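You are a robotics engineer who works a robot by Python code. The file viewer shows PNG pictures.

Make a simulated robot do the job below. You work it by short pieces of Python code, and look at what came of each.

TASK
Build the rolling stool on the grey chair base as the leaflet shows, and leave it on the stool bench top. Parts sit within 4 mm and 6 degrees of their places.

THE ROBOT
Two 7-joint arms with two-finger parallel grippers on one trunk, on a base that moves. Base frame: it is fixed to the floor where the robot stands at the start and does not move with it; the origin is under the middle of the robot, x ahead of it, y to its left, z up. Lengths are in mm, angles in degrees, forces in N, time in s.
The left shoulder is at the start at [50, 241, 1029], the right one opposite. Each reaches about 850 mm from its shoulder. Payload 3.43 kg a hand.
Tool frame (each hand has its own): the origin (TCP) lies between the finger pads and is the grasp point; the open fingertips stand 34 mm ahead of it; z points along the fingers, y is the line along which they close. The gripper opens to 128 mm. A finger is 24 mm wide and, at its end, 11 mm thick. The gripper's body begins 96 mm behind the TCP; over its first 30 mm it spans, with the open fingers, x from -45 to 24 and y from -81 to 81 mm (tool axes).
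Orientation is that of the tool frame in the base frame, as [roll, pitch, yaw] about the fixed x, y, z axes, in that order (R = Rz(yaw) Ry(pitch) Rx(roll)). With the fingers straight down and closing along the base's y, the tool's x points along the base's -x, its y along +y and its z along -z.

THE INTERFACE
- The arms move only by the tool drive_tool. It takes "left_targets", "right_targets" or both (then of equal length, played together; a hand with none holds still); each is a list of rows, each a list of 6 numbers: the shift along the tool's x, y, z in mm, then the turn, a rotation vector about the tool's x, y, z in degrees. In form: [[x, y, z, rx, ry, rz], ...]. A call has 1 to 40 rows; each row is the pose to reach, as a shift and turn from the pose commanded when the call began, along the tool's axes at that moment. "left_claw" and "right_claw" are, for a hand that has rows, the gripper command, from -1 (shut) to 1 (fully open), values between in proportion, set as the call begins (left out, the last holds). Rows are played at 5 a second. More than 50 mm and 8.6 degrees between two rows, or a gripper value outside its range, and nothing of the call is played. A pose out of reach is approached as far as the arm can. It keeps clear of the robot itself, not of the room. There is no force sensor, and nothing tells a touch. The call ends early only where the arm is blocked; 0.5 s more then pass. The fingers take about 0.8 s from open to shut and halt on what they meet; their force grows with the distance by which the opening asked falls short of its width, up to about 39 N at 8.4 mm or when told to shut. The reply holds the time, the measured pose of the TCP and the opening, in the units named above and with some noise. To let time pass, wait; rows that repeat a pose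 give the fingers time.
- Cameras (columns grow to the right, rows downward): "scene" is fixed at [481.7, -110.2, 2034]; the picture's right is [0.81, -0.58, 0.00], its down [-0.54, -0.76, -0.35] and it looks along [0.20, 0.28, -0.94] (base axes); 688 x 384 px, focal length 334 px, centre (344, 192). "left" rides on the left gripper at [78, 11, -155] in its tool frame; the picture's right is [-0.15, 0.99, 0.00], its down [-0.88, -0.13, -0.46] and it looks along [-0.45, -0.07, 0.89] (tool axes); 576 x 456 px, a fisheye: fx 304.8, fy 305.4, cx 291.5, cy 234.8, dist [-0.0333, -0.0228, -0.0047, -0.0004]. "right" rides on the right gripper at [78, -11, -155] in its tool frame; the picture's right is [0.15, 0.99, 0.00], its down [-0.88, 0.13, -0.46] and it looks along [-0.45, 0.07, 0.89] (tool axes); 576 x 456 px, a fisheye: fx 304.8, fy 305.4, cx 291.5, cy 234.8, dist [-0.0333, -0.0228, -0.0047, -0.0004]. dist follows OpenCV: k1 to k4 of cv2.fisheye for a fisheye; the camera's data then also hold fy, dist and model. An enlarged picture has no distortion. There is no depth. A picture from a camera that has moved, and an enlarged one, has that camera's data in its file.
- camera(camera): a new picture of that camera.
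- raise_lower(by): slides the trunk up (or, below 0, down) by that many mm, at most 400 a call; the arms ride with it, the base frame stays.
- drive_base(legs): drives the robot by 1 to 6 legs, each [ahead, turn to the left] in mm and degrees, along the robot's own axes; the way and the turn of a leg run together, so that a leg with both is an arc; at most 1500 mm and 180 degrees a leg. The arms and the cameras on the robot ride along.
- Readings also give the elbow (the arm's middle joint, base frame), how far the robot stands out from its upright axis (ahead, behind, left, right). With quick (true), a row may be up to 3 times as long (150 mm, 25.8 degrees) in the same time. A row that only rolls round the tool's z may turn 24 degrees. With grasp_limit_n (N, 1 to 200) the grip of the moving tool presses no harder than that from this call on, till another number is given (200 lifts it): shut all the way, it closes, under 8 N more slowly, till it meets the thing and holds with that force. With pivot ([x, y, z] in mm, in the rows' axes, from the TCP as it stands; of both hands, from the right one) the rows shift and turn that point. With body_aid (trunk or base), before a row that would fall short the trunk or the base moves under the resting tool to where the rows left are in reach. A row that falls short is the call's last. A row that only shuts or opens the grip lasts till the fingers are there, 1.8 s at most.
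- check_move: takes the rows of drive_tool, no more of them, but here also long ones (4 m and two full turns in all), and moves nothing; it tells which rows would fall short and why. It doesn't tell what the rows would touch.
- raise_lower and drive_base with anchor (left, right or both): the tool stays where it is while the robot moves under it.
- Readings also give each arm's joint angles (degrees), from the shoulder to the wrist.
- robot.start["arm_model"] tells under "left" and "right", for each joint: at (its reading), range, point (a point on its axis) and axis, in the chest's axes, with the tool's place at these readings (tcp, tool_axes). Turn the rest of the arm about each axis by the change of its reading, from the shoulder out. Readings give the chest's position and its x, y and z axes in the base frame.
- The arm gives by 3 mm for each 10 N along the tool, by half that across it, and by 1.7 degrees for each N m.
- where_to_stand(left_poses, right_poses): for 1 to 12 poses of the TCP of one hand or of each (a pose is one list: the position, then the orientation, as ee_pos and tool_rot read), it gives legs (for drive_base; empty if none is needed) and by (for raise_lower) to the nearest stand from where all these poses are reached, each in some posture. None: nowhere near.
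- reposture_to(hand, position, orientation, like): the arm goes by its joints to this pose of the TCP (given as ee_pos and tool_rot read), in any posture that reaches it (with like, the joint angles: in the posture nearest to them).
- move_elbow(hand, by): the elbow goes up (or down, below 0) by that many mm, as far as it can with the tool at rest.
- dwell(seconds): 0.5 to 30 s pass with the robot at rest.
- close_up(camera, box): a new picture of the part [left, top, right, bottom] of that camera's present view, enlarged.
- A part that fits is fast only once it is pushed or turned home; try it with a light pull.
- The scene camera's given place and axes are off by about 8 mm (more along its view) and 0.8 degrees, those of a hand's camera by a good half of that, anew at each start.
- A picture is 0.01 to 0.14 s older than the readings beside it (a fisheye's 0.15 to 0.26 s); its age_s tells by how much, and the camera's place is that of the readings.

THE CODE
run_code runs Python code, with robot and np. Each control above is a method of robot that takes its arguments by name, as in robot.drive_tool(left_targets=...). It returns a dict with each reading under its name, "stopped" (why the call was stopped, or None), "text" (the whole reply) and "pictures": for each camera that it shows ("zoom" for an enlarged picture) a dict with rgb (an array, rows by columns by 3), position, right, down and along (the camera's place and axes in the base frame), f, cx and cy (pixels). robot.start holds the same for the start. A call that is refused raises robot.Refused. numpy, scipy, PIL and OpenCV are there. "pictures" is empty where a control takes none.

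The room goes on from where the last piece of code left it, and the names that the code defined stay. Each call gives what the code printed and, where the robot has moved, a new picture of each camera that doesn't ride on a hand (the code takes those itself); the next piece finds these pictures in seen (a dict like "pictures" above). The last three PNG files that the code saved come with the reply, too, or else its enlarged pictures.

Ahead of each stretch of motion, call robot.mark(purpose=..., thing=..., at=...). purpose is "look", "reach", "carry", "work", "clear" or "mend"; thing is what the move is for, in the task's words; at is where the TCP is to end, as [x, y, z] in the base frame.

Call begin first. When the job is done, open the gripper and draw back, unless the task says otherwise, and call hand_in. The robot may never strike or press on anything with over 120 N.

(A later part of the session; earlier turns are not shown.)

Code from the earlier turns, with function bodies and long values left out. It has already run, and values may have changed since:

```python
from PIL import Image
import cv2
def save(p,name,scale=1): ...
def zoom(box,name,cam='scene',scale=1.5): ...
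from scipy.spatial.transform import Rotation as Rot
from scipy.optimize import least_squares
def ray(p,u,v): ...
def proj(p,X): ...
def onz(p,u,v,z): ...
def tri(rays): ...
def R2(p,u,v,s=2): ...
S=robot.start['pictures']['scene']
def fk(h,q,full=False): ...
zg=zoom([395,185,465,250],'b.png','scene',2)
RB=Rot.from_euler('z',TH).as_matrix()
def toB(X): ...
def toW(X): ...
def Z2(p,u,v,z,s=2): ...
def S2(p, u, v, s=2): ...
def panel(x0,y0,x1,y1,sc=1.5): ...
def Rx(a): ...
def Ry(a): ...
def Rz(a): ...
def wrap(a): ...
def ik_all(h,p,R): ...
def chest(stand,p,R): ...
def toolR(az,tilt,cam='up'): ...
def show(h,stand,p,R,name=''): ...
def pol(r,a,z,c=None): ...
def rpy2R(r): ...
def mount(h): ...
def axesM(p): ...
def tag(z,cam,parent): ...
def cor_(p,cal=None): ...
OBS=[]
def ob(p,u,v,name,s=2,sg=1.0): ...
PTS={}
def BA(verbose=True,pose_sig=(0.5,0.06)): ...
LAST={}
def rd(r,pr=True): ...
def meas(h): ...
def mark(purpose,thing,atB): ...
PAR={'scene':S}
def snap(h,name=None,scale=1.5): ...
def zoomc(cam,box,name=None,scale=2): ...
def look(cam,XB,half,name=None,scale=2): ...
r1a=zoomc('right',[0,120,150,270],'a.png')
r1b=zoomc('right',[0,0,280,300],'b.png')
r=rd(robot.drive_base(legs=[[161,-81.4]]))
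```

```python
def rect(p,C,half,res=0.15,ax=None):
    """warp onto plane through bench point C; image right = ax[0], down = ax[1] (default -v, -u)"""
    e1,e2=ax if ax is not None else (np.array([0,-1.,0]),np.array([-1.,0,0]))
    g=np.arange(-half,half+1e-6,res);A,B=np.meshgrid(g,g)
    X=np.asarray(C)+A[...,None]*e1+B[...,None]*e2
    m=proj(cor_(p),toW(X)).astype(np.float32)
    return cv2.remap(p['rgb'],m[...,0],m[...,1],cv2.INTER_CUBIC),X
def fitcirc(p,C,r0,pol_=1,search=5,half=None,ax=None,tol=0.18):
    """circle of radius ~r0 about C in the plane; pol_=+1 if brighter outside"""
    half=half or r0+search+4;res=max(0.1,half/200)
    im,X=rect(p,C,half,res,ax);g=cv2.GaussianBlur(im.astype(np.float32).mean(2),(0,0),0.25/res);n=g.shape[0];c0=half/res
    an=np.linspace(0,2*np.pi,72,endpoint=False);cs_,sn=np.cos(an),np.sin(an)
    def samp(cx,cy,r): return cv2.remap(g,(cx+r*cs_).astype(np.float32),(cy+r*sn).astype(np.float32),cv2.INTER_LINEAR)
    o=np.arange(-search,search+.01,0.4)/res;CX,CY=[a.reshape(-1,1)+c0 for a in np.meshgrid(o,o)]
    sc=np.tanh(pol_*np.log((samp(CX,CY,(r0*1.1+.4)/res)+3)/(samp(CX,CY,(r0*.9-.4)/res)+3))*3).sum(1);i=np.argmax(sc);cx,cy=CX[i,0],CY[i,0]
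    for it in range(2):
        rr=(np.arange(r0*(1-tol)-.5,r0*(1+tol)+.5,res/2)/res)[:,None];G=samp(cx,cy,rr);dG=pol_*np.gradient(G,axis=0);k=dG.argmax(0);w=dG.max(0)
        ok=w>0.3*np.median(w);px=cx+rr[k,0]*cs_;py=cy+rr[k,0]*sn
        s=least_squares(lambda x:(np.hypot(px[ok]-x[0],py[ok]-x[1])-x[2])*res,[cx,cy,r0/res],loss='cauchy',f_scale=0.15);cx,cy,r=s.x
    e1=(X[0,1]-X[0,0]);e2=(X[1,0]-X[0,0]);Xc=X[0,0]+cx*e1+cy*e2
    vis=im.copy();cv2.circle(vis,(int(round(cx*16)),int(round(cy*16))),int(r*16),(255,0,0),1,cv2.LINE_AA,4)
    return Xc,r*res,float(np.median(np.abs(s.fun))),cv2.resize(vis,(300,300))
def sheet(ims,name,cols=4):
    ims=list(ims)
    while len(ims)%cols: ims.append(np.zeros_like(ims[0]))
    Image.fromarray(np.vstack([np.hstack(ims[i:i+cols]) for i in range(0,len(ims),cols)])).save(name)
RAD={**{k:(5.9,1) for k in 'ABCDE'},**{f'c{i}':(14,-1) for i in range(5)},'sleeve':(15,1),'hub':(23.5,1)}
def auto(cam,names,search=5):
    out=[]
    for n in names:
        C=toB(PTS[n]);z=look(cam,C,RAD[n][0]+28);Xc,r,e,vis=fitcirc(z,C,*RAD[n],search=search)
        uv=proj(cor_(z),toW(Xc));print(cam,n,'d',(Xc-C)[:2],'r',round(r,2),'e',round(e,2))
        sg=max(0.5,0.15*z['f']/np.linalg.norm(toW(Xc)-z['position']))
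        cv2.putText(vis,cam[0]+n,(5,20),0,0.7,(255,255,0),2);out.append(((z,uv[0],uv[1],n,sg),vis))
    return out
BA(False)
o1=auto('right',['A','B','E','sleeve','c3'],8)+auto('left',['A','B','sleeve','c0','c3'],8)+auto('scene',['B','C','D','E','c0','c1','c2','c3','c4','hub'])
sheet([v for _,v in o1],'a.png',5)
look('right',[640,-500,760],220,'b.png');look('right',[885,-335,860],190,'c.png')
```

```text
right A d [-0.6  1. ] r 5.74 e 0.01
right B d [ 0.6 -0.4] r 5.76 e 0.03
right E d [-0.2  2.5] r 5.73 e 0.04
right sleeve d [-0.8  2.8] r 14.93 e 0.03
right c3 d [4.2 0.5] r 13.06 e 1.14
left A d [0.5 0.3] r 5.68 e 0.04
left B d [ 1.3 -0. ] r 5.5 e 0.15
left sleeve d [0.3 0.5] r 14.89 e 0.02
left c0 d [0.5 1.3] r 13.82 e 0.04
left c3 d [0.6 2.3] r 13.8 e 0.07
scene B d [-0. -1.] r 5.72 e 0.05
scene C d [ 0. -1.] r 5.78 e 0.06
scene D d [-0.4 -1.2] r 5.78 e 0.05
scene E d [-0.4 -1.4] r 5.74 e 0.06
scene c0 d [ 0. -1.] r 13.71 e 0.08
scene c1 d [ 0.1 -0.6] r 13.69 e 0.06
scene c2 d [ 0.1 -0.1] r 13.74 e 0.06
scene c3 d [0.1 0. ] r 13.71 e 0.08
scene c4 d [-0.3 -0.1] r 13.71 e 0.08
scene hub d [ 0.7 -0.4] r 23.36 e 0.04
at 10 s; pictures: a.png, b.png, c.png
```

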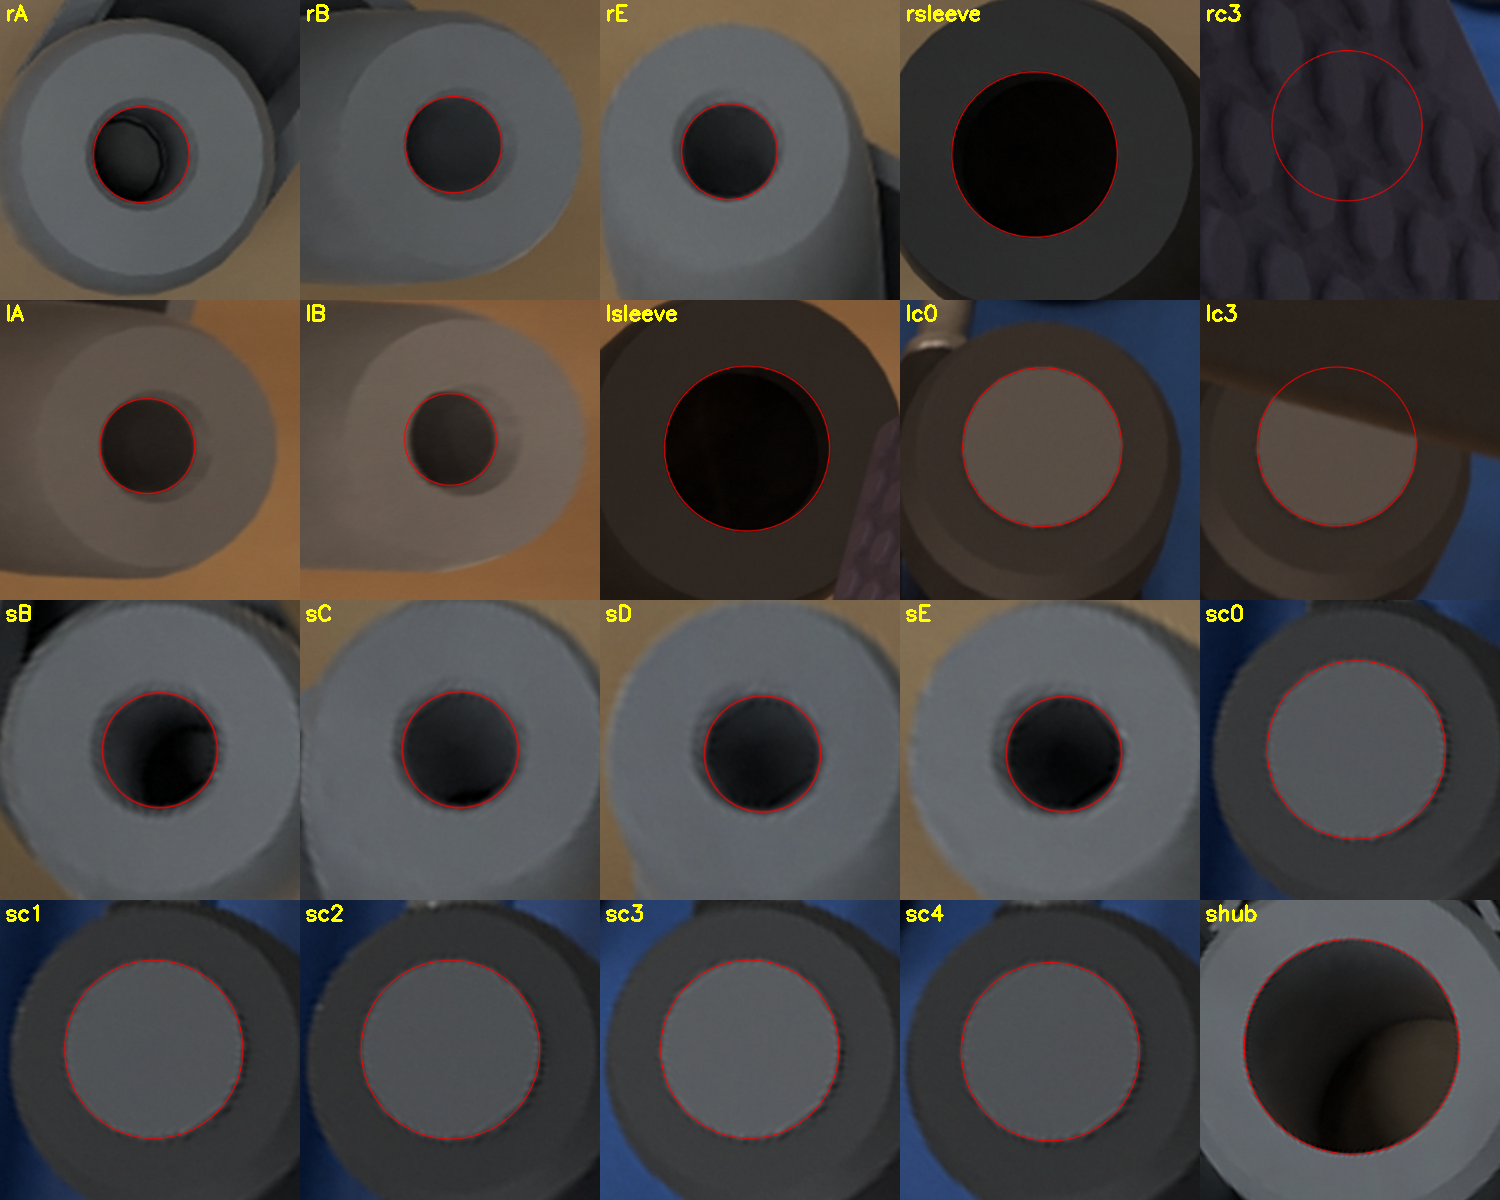

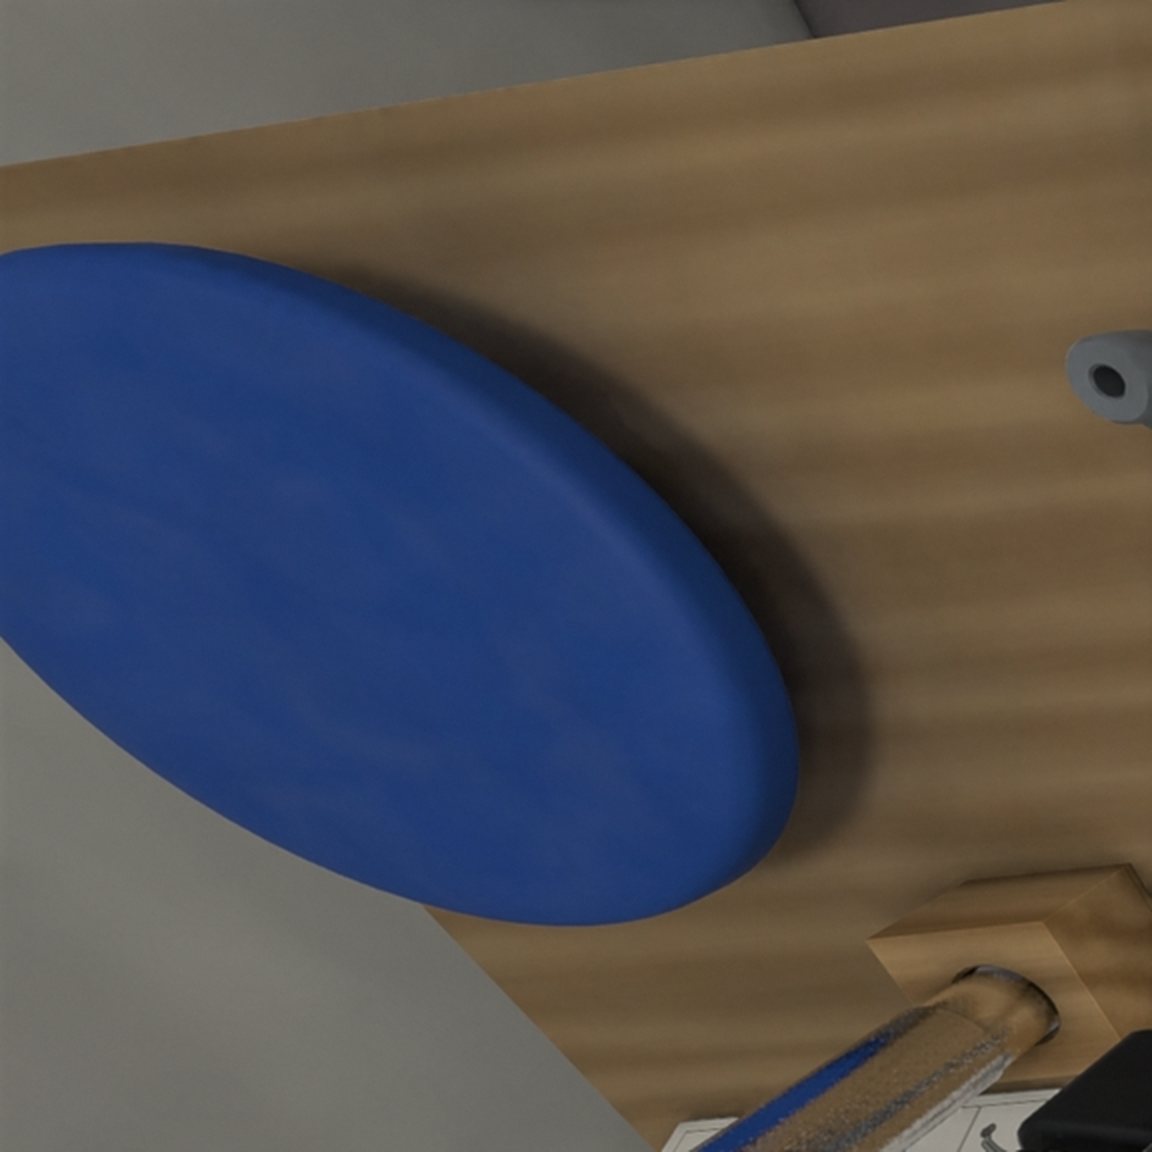

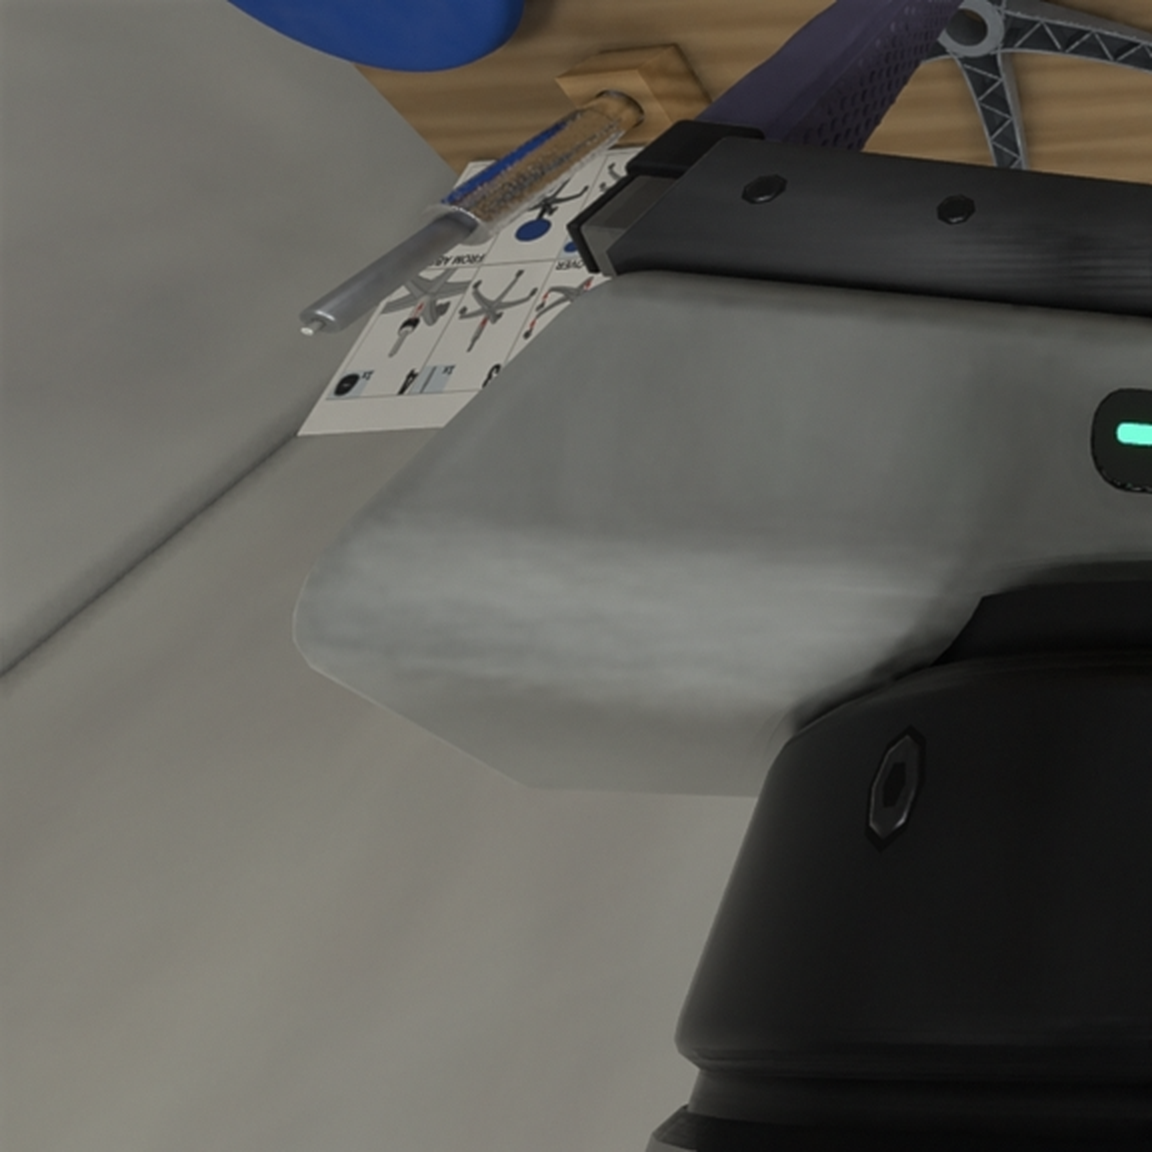

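```python
for i,(o,v) in enumerate(o1):
    if i not in (4,6): OBS.append(o)
zlift=look('right',[885,-335,860],190);ob(zlift,307,330,'lifttip',sg=1.5);ob(zg,876,206,'lifttip')
zseat=look('right',[640,-500,760],220)
ob(zseat,869,939,'blkNR',sg=1.5);ob(zg,698,671,'blkNR');ob(zseat,1042,922,'blkNL',sg=1.5);ob(zg,432,497,'blkNL');ob(zseat,1131,863,'blkNLb',sg=2);ob(zg,402,539,'blkNLb')
BA()
Ec=toB(PTS['E']);Hc=toB(PTS['hub']);rdir=(Ec-Hc)*[1,1,0];rdir/=np.linalg.norm(rdir);tdir=np.array([-rdir[1],rdir[0],0])
zE=look('right',(Ec+Hc)/2+40*rdir,140,'a.png')
zcs=look('left',toB(PTS['c0'])+[15,0,-20],70,'b.png')
# side view of leg E, warped on its near wall
im,X=rect(zE,Hc*[1,1,0]+[0,0,780]+190*rdir+17*tdir,140,0.25,(rdir,np.array([0,0,-1.])))
im=im[280:840].copy()
for z in range(720,850,10): cv2.line(im,(0,int((850-z)*4)),(1120,int((850-z)*4)),(255,255,0),1);cv2.putText(im,str(z),(0,int((850-z)*4)),0,0.5,(255,255,0),1)
for r_ in range(60,330,20): cv2.line(im,(int((r_-50)*4),0),(int((r_-50)*4),560),(0,255,255),1);cv2.putText(im,str(r_),(int((r_-50)*4),14),0,0.5,(0,255,255),1)
im2,X=rect(r1b,Hc*[1,1,0]+[0,0,780]+190*rdir+17*tdir,140,0.25,(rdir,np.array([0,0,-1.])))
Image.fromarray(np.vstack([im,im2[280:840]])).save('c.png')
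```

```text
scene [0.1, -1.12, -1.04, -0.26, 0.3, 0.07] +- [2.11, 2.37, 2.74, 0.1, 0.09, 0.07]
left [3.49, 2.88, 12.67, -0.44, 0.09, 0.03] +- [0.32, 0.6, 1.75, 0.12, 0.09, 0.07]
right [-1.05, -3.11, -0.67, -0.19, -0.32, -0.04] +- [0.25, 0.6, 1.85, 0.1, 0.06, 0.05]
g [  11.4   64.7   33.9   23.2   29.3 -104.6   53.4] cost 33.176852451742434 92
pose errs [[-0.42, 0.81, -0.03, 0.02, 0.03, 0.02], [-0.35, 0.03, 0.22, -0.0, -0.01, -0.02], [-0.02, -0.32, 0.17, -0.04, -0.01, 0.01], [0.25, -0.02, 0.21, 0.07, -0.07, 0.02], [0.57, -0.35, -0.67, 0.0, -0.01, -0.11]]
bad [('right', 'c0', [-2.1, 0.2])]
A [570.2 275.5 822.6] [0.8 0.5 2. ]
B [570.4 -74.8 822.6] [1.  0.8 2. ]
C [ 903.6 -182.9  822.6] [1.5 1.  2. ]
D [1109.3  100.5  822.5] [1.6 0.9 2. ]
E [903.3 383.8 822.4] [1.1 0.8 2. ]
blkNL [ 821.5 -289.8  780. ] [1.7 1.3 2.7]
blkNLb [ 822.3 -290.4  719.7] [1.8 1.3 3.4]
blkNR [ 822.1 -389.8  778.3] [1.8 1.4 2.7]
c0 [948.6 646.2 772.8] [1.2 0.8 2.2]
c1 [1039.9  634.4  772.9] [1.3 1.  2.2]
c2 [1131.   622.7  772.9] [1.4 1.  2.2]
c3 [983.4 556.1 772.9] [1.2 0.8 2.2]
c4 [1074.6  544.4  772.9] [1.3 0.9 2.2]
cFL [1227.3  915.9  720.8] [3.7 5.5 3.6]
cNL [432.2 915.7 720.8] [2.  3.3 3.6]
cNR [ 434.  -713.3  720.8] [2.6 3.6 3.6]
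hub [811.4 100.4 781.4] [1.2 0.7 2.1]
led [ 158.1   -0.4 1011.5] [ 6.3  1.4 12.7]
lifttip [ 870.9 -339.  1046.2] [1.8 1.2 2.5]
s1 [152.2  83.4 827.3] [1.3 1.2 2.4]
s2 [156.5  28.9 827.3] [1.3 1.3 2.4]
s3 [ 105.3 -117.   827.3] [1.3 1.6 2.5]
sleeve [725.  533.1 823.6] [0.8 0.5 2. ]
at 10 s; pictures: a.png, b.png, c.png
```

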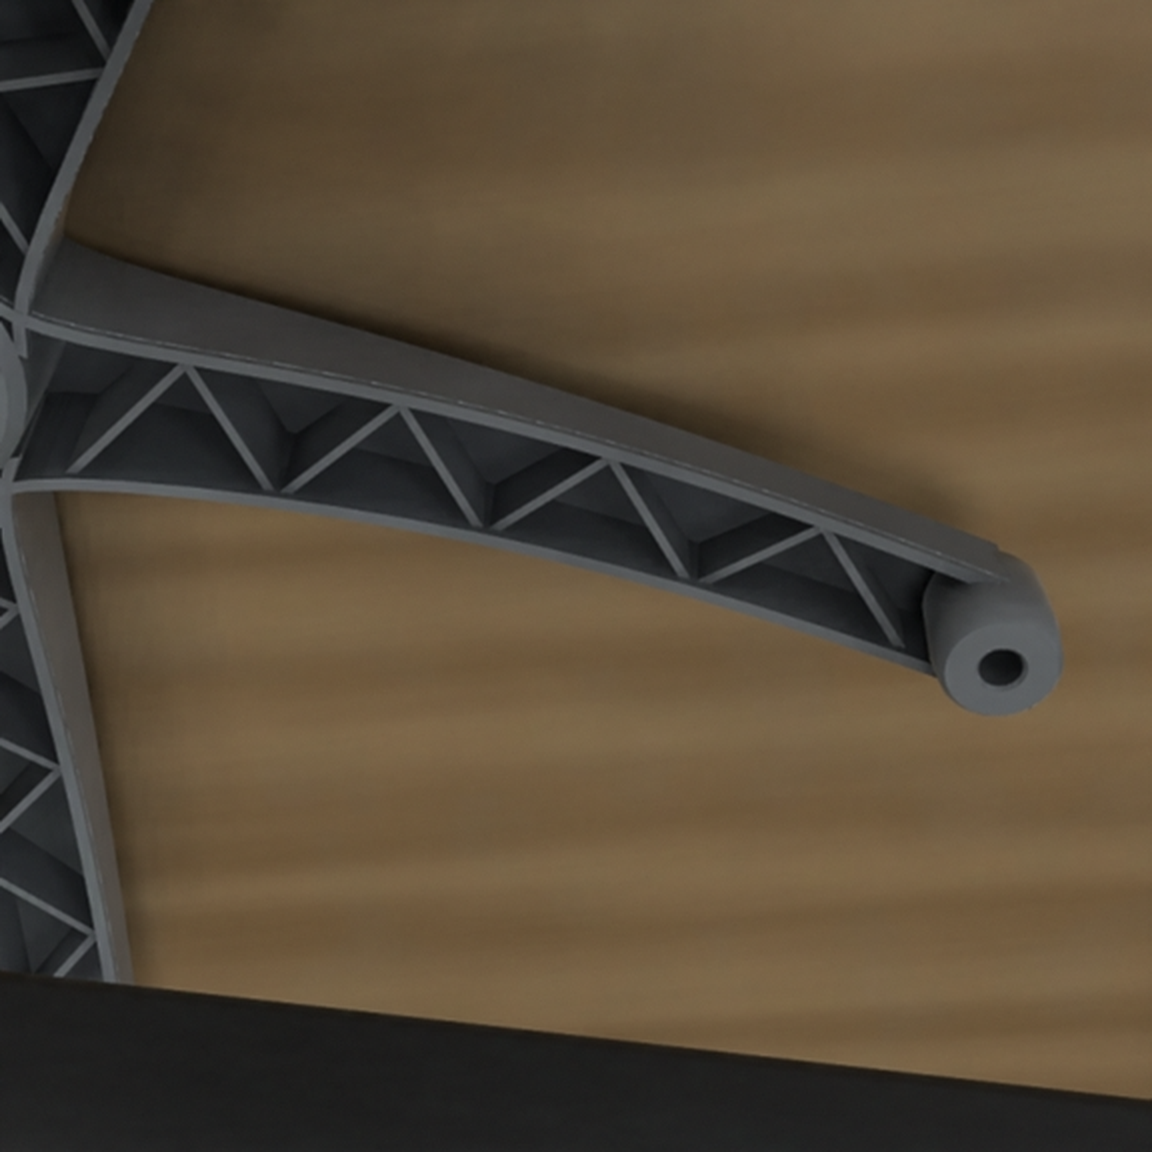

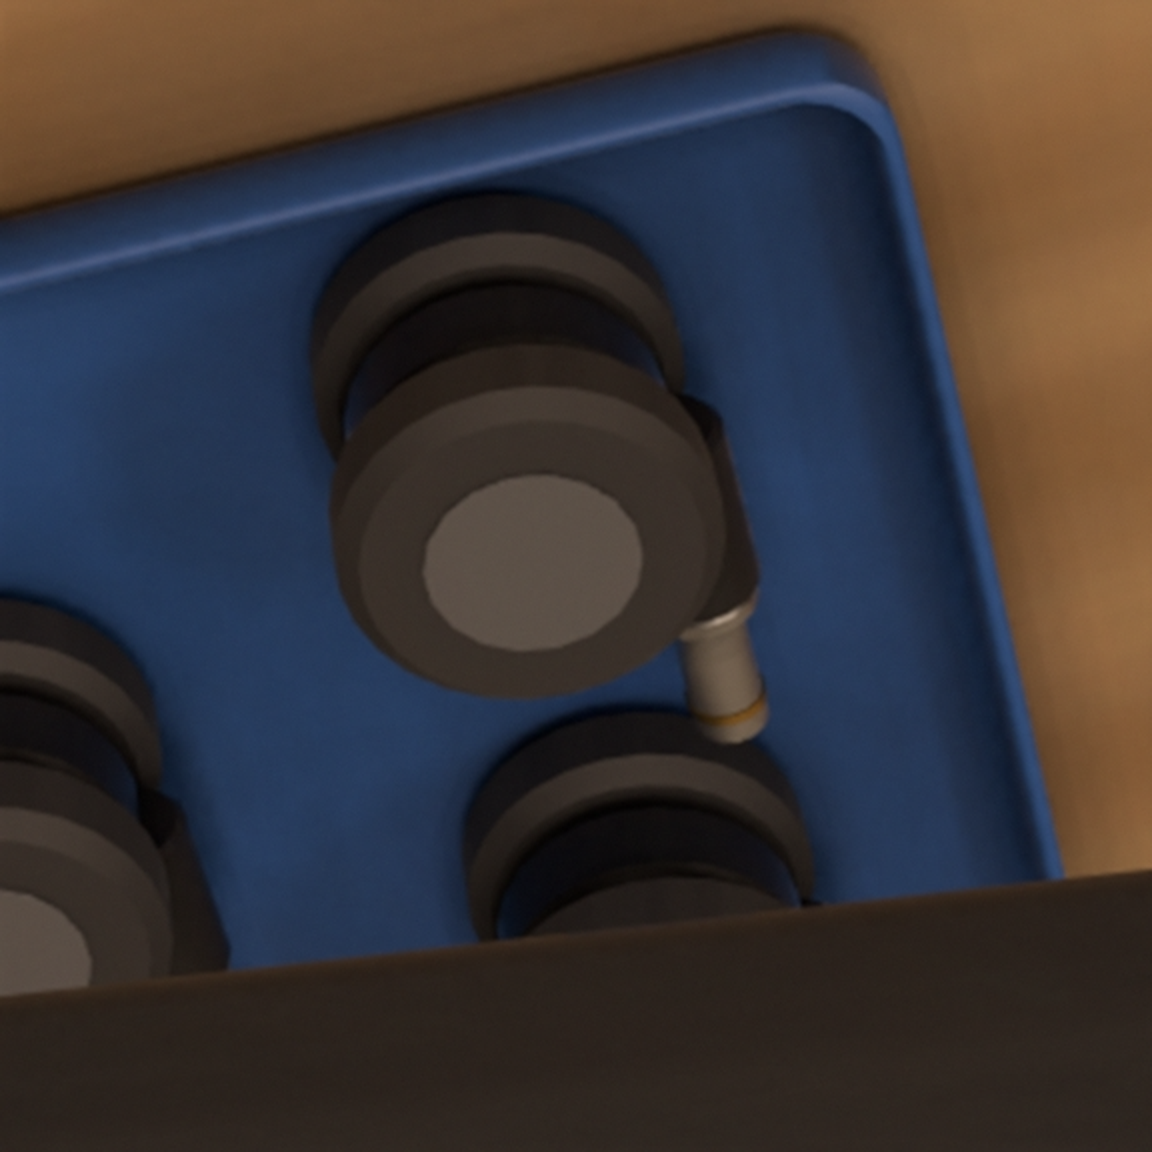

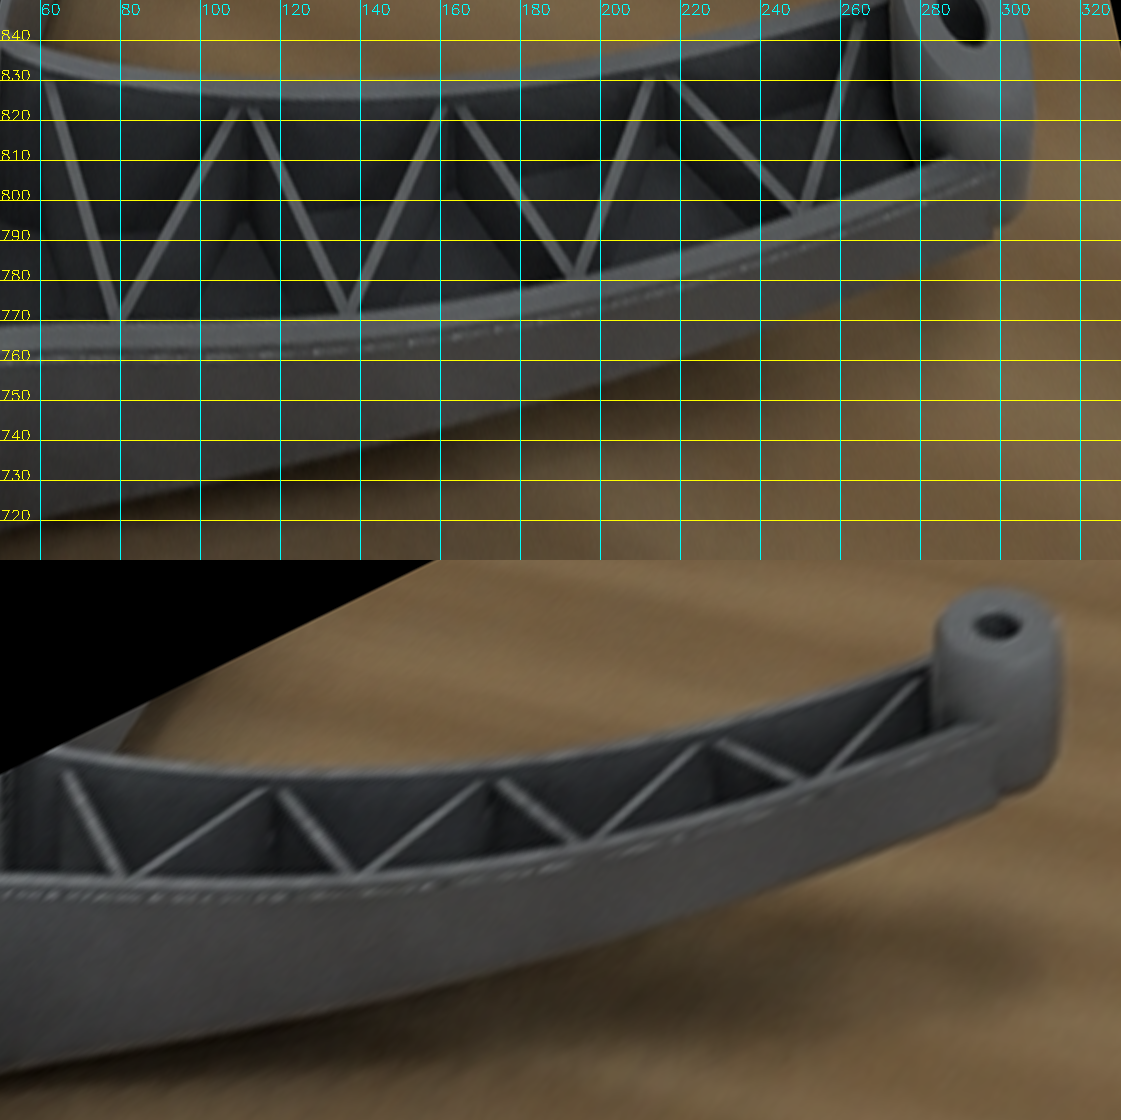

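```python
def grid(im,half,res,step=10):
    im=im.copy();n=im.shape[0]
    for g in np.arange(-int(half/step)*step,half,step):
        k=int(round((g+half)/res));col=(255,255,0) if g==0 else (0,160,160)
        ov=im.copy();cv2.line(ov,(k,0),(k,n),col,1);cv2.line(ov,(0,k),(n,k),col,1);im=cv2.addWeighted(im,.55,ov,.45,0)
        cv2.putText(im,str(int(g)),(k+1,12),0,0.4,(255,255,0),1);cv2.putText(im,str(int(g)),(0,k-1),0,0.4,(255,255,0),1)
    return im
def bright(im,g=0.6): return (255*(im/255.)**g).astype(np.uint8)
c0=toB(PTS['c0']);sd_=Rz(-9.6)@[1,0,0];od=Rz(-9.6)@[0,1,0]
zs0=look('scene',c0+[15,0,-20],60)
ims=[]
for z_ in (zcs,zs0):
    im,X=rect(z_,c0+[0,0,-25],65,0.18,(sd_,-od));ims.append(grid(bright(im),65,0.18))
sheet(ims,'a.png',2)
def Zc(p,u,v,z,s=2): return toB(Z2(cor_(p),u,v,z,s))
def Rc_(p,u,v,s=2): o,d=R2(cor_(p),u,v,s);return toB(o),toB(d)
# heights of the edges at the near side of the wheels
for nm,pt,r_ in [('top face rim',(527,421),21.5),('tread top',(520,386),25),('tread bottom',(513,343),25),('low wheel inner rim',(505,281),21.5),('low tread top',(500,233),25),('low tread bottom',(495,194),25)]:
    o,d=Rc_(zcs,*pt);t=np.linspace(400,700,6000);P=o+t[:,None]*d;e=np.hypot(*(P-c0)[:,:2].T)-r_;i=np.argmax(e<0);print(nm,P[i,2].round(1))
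print([fitcirc(zcs,c0+[0,0,dz],r_,pl_,1,tol=.06)[:3] for dz,r_,pl_ in((-1,21.7,-1),(-3,25,1))])
```

```text
top face rim 771.8
tread top 769.2
tread bottom 760.1
low wheel inner rim 741.5
low tread top 735.5
low tread bottom 726.3
[(array([949.3, 647.2, 771.8]), np.float64(22.88515144172468), 0.26629038577464187), (array([947.1, 647.5, 769.8]), np.float64(26.178109888850127), 0.33088077953158357)]
at 10 s; pictures: a.png
```

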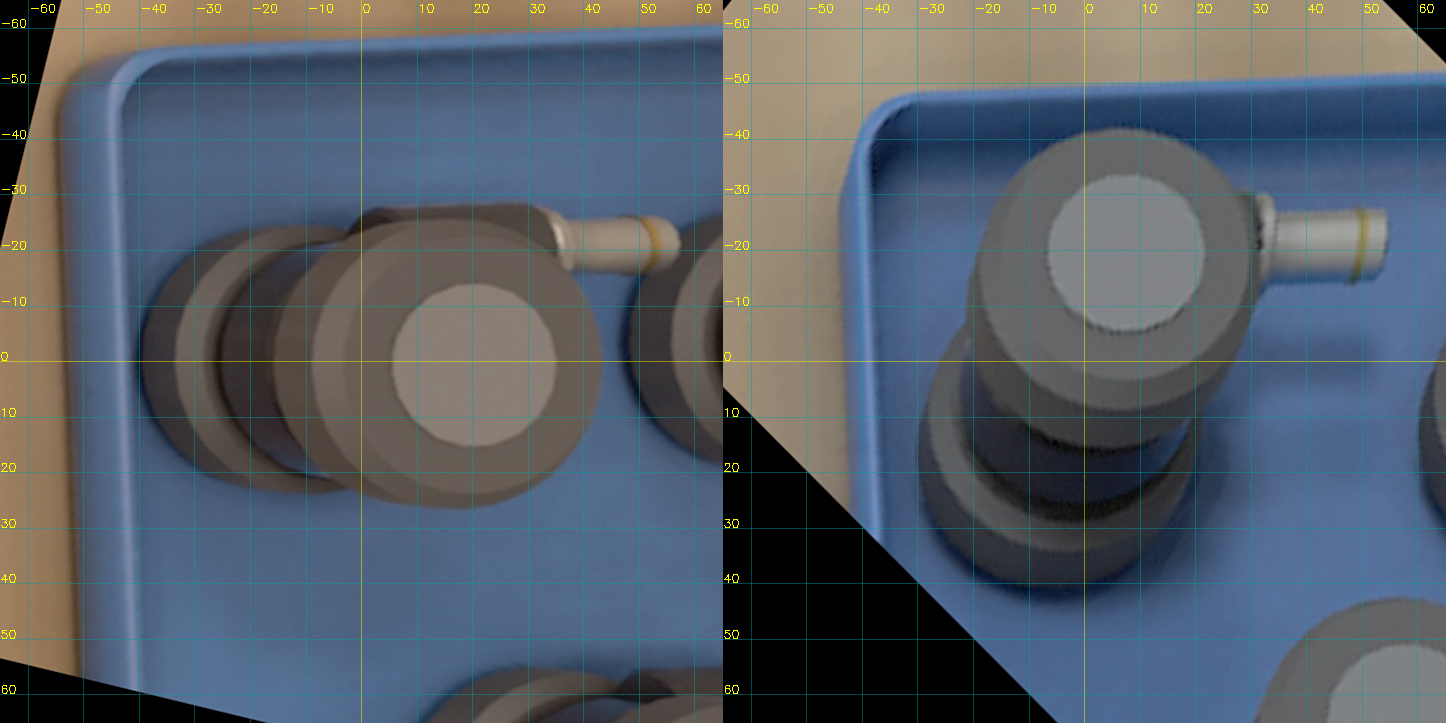

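```python
from scipy.interpolate import PchipInterpolator
def R6(w): return toolR(w[3],w[4])@Rz(w[5])
def to6(p,R,like):
    s=least_squares(lambda a:np.r_[np.degrees(Rot.from_matrix(R6([0,0,0,*a]).T@R).as_rotvec()),1e-4*(a-like[3:])],np.array(like[3:],float))
    return np.r_[p,s.x]
C6={};
def sync(h,like): 
    p,R=meas(h);like=np.r_[0,0,0,like] if len(like)==3 else like
    C6[h]=to6(p,R,like)
def ang(A,B): return np.degrees(np.linalg.norm(Rot.from_matrix(A.T@B).as_rotvec()))
def dense(start,wps,n=300):
    W=np.vstack([start]+[np.asarray(w,float) for w in wps])
    d=np.array([max(np.linalg.norm(b[:3]-a[:3])/35,np.linalg.norm(b[3:]-a[3:])/8,1e-3) for a,b in zip(W[:-1],W[1:])]);t=np.r_[0,np.cumsum(d)]
    return PchipInterpolator(t,W)(np.linspace(0,t[-1],n))
def timed(D,v=35,w=8,n=None,ramp=2.0,ramp_out=None):
    Rs=[R6(x) for x in D];ro=ramp_out or ramp
    ds=np.array([max(np.linalg.norm(D[i+1,:3]-D[i,:3])/v,ang(Rs[i],Rs[i+1])/w,1e-7) for i in range(len(D)-1)]);s=np.r_[0,np.cumsum(ds)]
    N=n or max(1,int(np.ceil(s[-1]+(ramp+ro)/2)))
    tt=np.linspace(0,N,400);vel=np.minimum(1,np.minimum(tt/ramp,(N-tt)/ro))+1e-9;pos=np.cumsum(vel);pos=(pos-pos[0])/(pos[-1]-pos[0])*s[-1]
    si=np.interp(np.arange(1,N+1),tt,pos)
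    return np.stack([np.interp(si,s,D[:,k]) for k in range(6)],1)
def path(h,wps,start=None,**k): return timed(dense(C6[h] if start is None else start,wps),**k)
def rows(h,P):
    p0,Rr=C6[h][:3],R6(C6[h])
    return [[float(x) for x in np.round(np.r_[Rr.T@(w[:3]-p0),np.degrees(Rot.from_matrix(Rr.T@R6(w)).as_rotvec())],3)] for w in P]
def pad(P,n): return np.vstack([P]+[P[-1]]*(n-len(P)))
def claw(w): return float(np.clip(w/64-1,-1,1))
def args(L,Rr):
    n=max(len(x) for x in (L,Rr) if x is not None);a={}
    if L is not None:a['left_targets']=rows('left',pad(L,n))
    if Rr is not None:a['right_targets']=rows('right',pad(Rr,n))
    return a
def check(L=None,Rr=None):
    r=robot.check_move(**args(L,Rr));print(r['text']);return r
def dev(h):
    p,R=meas(h);return p-C6[h][:3],np.degrees(Rot.from_matrix(R@R6(C6[h]).T).as_rotvec())
def run(L=None,Rr=None,lw=None,rw=None,pr=True,**k):
    a=args(L,Rr)
    if lw is not None:a['left_claw']=claw(lw)
    if rw is not None:a['right_claw']=claw(rw)
    r=robot.drive_tool(**a,**k);rd(r,False)
    if L is not None:C6['left']=np.array(L[-1])
    if Rr is not None:C6['right']=np.array(Rr[-1])
    extra=[l for l in r['text'].split('\n') if not any(l.startswith(k_) for k_ in LAST)]
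    if r['stopped'] or extra: print('!!',r['stopped'],extra)
    if pr:
        print('t',LAST['clock'],'chest z',LAST['chest position'][2])
        for h in('left','right'):
            d,e=dev(h);print('  ',h,meas(h)[0],'dev',d,np.round(e,1),'w',LAST[h+'_grip_width'],'q',np.round(LAST[h+'_joint angles']).astype(int).tolist(),'elb',toB(LAST[h+'_elbow']).round())
    return r
def hold(h,n=1): return np.tile(C6[h],(n,1))
def back(w,d): w=np.array(w,float);w[:3]-=d*R6(w)[:,2];return w
def up(w,d): w=np.array(w,float);w[2]+=d;return w
sync('left',[-15,0,-180]);sync('right',[72,0,-93])
# keep the azimuth form near the upright singularity
C6['left']=np.r_[meas('left')[0],-15.3,0,-180];C6['right']=np.r_[meas('right')[0],72,0,-92.7]
print(dev('left'),dev('right'))
AL=42;ZC=748.0
def cas_grip(c,az=-9.6,short=17):
    w=np.r_[c[0],c[1],ZC,az,AL,0.];w[:3]+=1.5*(Rz(az)@[0,1,0]);return back(w,short)
HUB=toB(PTS['hub'])*[1,1,0];aE=np.degrees(np.arctan2(rdir[1],rdir[0]));print(aE)
def leg_grip(a,r=236,z=783,c=None): return np.r_[pol(r,a,z,c),a,45,0]
gL=cas_grip(c0);gR=leg_grip(aE)
PL=path('left',[back(gL,75)]);PR=path('right',[back(gR,75)],n=len(PL));print(len(PL))
check(PL,PR)
```

```text
(array([0., 0., 0.]), array([-0. , -0.1,  0.3])) (array([0., 0., 0.]), array([ 0. , -0.2,  0.1]))
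72.04041899256579
25
every row is in reach
at 10 s; pictures: scene
```

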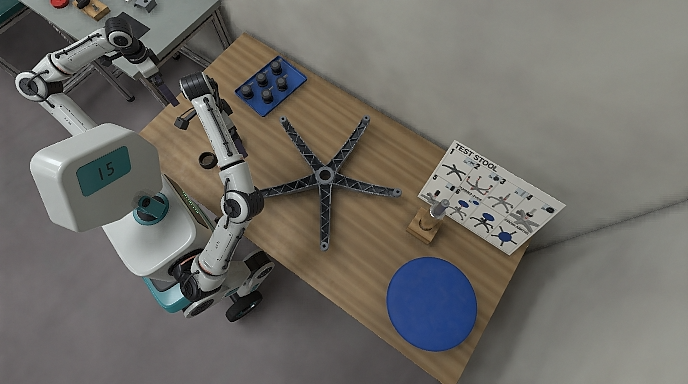

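```python
C6['left'][3]=-15.05;C6['right'][5]=-92.8
PL=path('left',[back(gL,75)]);PR=path('right',[back(gR,75)],n=len(PL))
mark('reach','first castor and the chair base leg',gL[:3])
run(PL,PR,lw=68,rw=62)
L3=snap('left','a.png');R3=snap('right','b.png')
for h in('left','right'): print(h,toB(PAR[h]['tool'][0])-C6[h][:3],np.round(np.degrees(Rot.from_matrix(RB.T@PAR[h]['tool'][1]@R6(C6[h]).T).as_rotvec()),2).tolist())
```

```text
t 15.5 chest z 1028.7
   left [889.3 658.1 814.3] dev [ 1.1  0.1 -2.1] [ 0.2 -0.3 -0.2] w 68.2 q [-27, 107, 10, 113, 59, -36, -123] elb [ 515.  858. 1102.]
   right [869.3 275.1 835.7] dev [ 1.4  0.7 -0.3] [-0.1  0.2  0. ] w 62.0 q [86, 11, -88, 52, 123, -60, 123] elb [ 539.    3. 1008.]
left [ 0.2  0.8 -2.9] [0.22, -0.33, -0.24]
right [-0.2  1.3 -0.9] [-0.04, 0.11, 0.14]
at 15 s; pictures: scene, a.png, b.png
```

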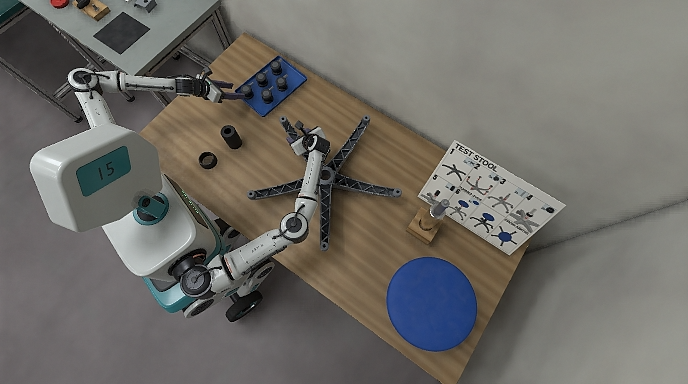

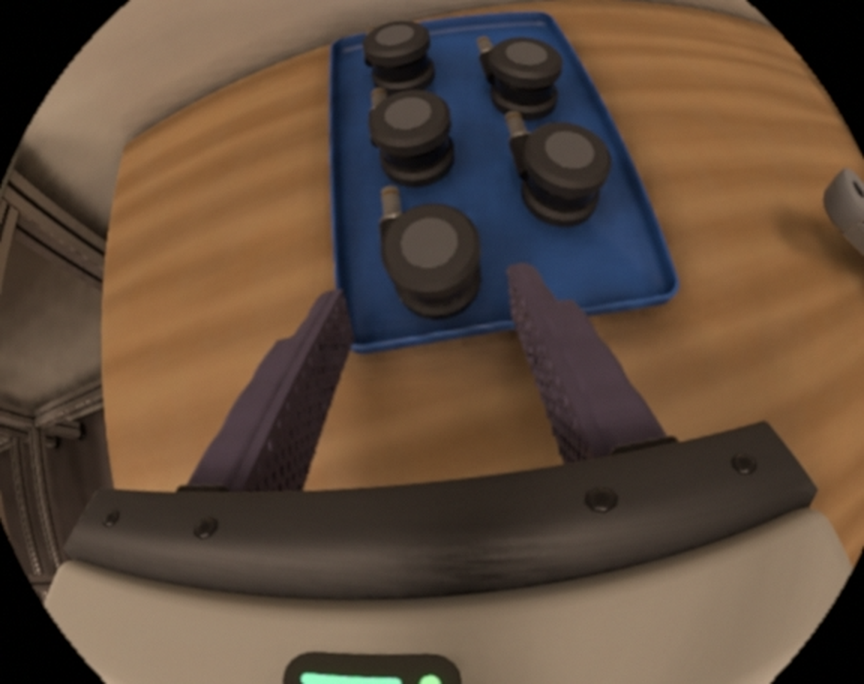

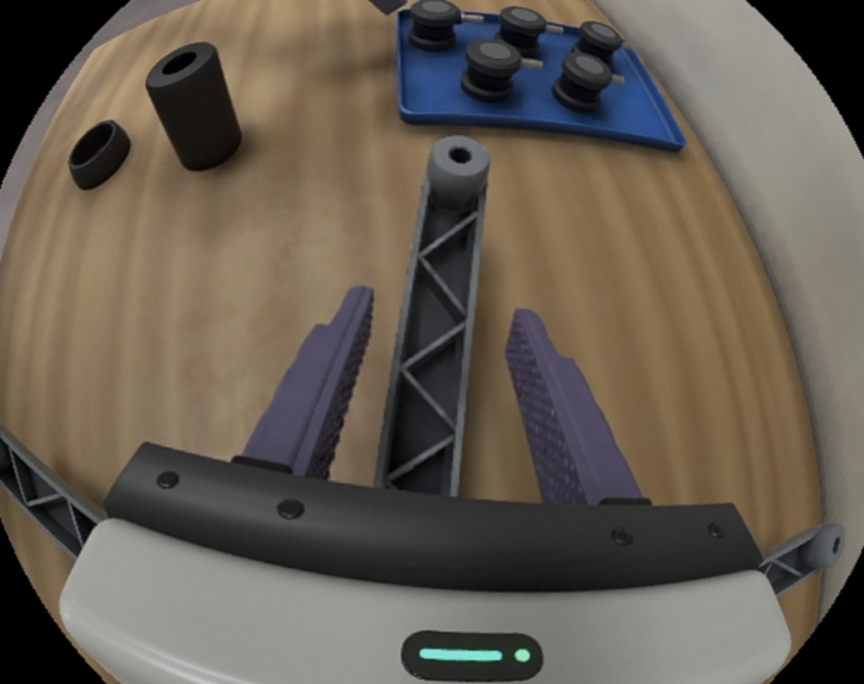

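```python
RAD.update({k:(5.75,1) for k in 'ABCDE'});RAD.update({f'c{i}':(13.75,-1) for i in range(5)})
o2=auto('left',['c0','c1','c2','c3','c4'],6)+auto('right',['E','sleeve','c3','c4','c1','D'],6)
sheet([v for _,v in o2],'a.png',4)
zr3=look('right',[1010,570,750],110,'b.png')
```

```text
left c0 d [-0.8 -0.1] r 13.7 e 0.06
left c1 d [-1.4 -0.4] r 13.76 e 0.05
left c2 d [-1.9 -0.9] r 13.82 e 0.07
left c3 d [-1.7  0.4] r 13.74 e 0.06
left c4 d [-2.3 -0. ] r 13.78 e 0.04
right E d [-1.3  0.6] r 5.73 e 0.03
right sleeve d [-1.   2.4] r 14.94 e 0.04
right c3 d [-1.1  0.8] r 13.82 e 0.06
right c4 d [-1.7  0.1] r 13.78 e 0.04
right c1 d [-1.2  0.4] r 13.81 e 0.06
right D d [-4.1  1.6] r 5.47 e 0.13
at 15 s; pictures: a.png, b.png
```

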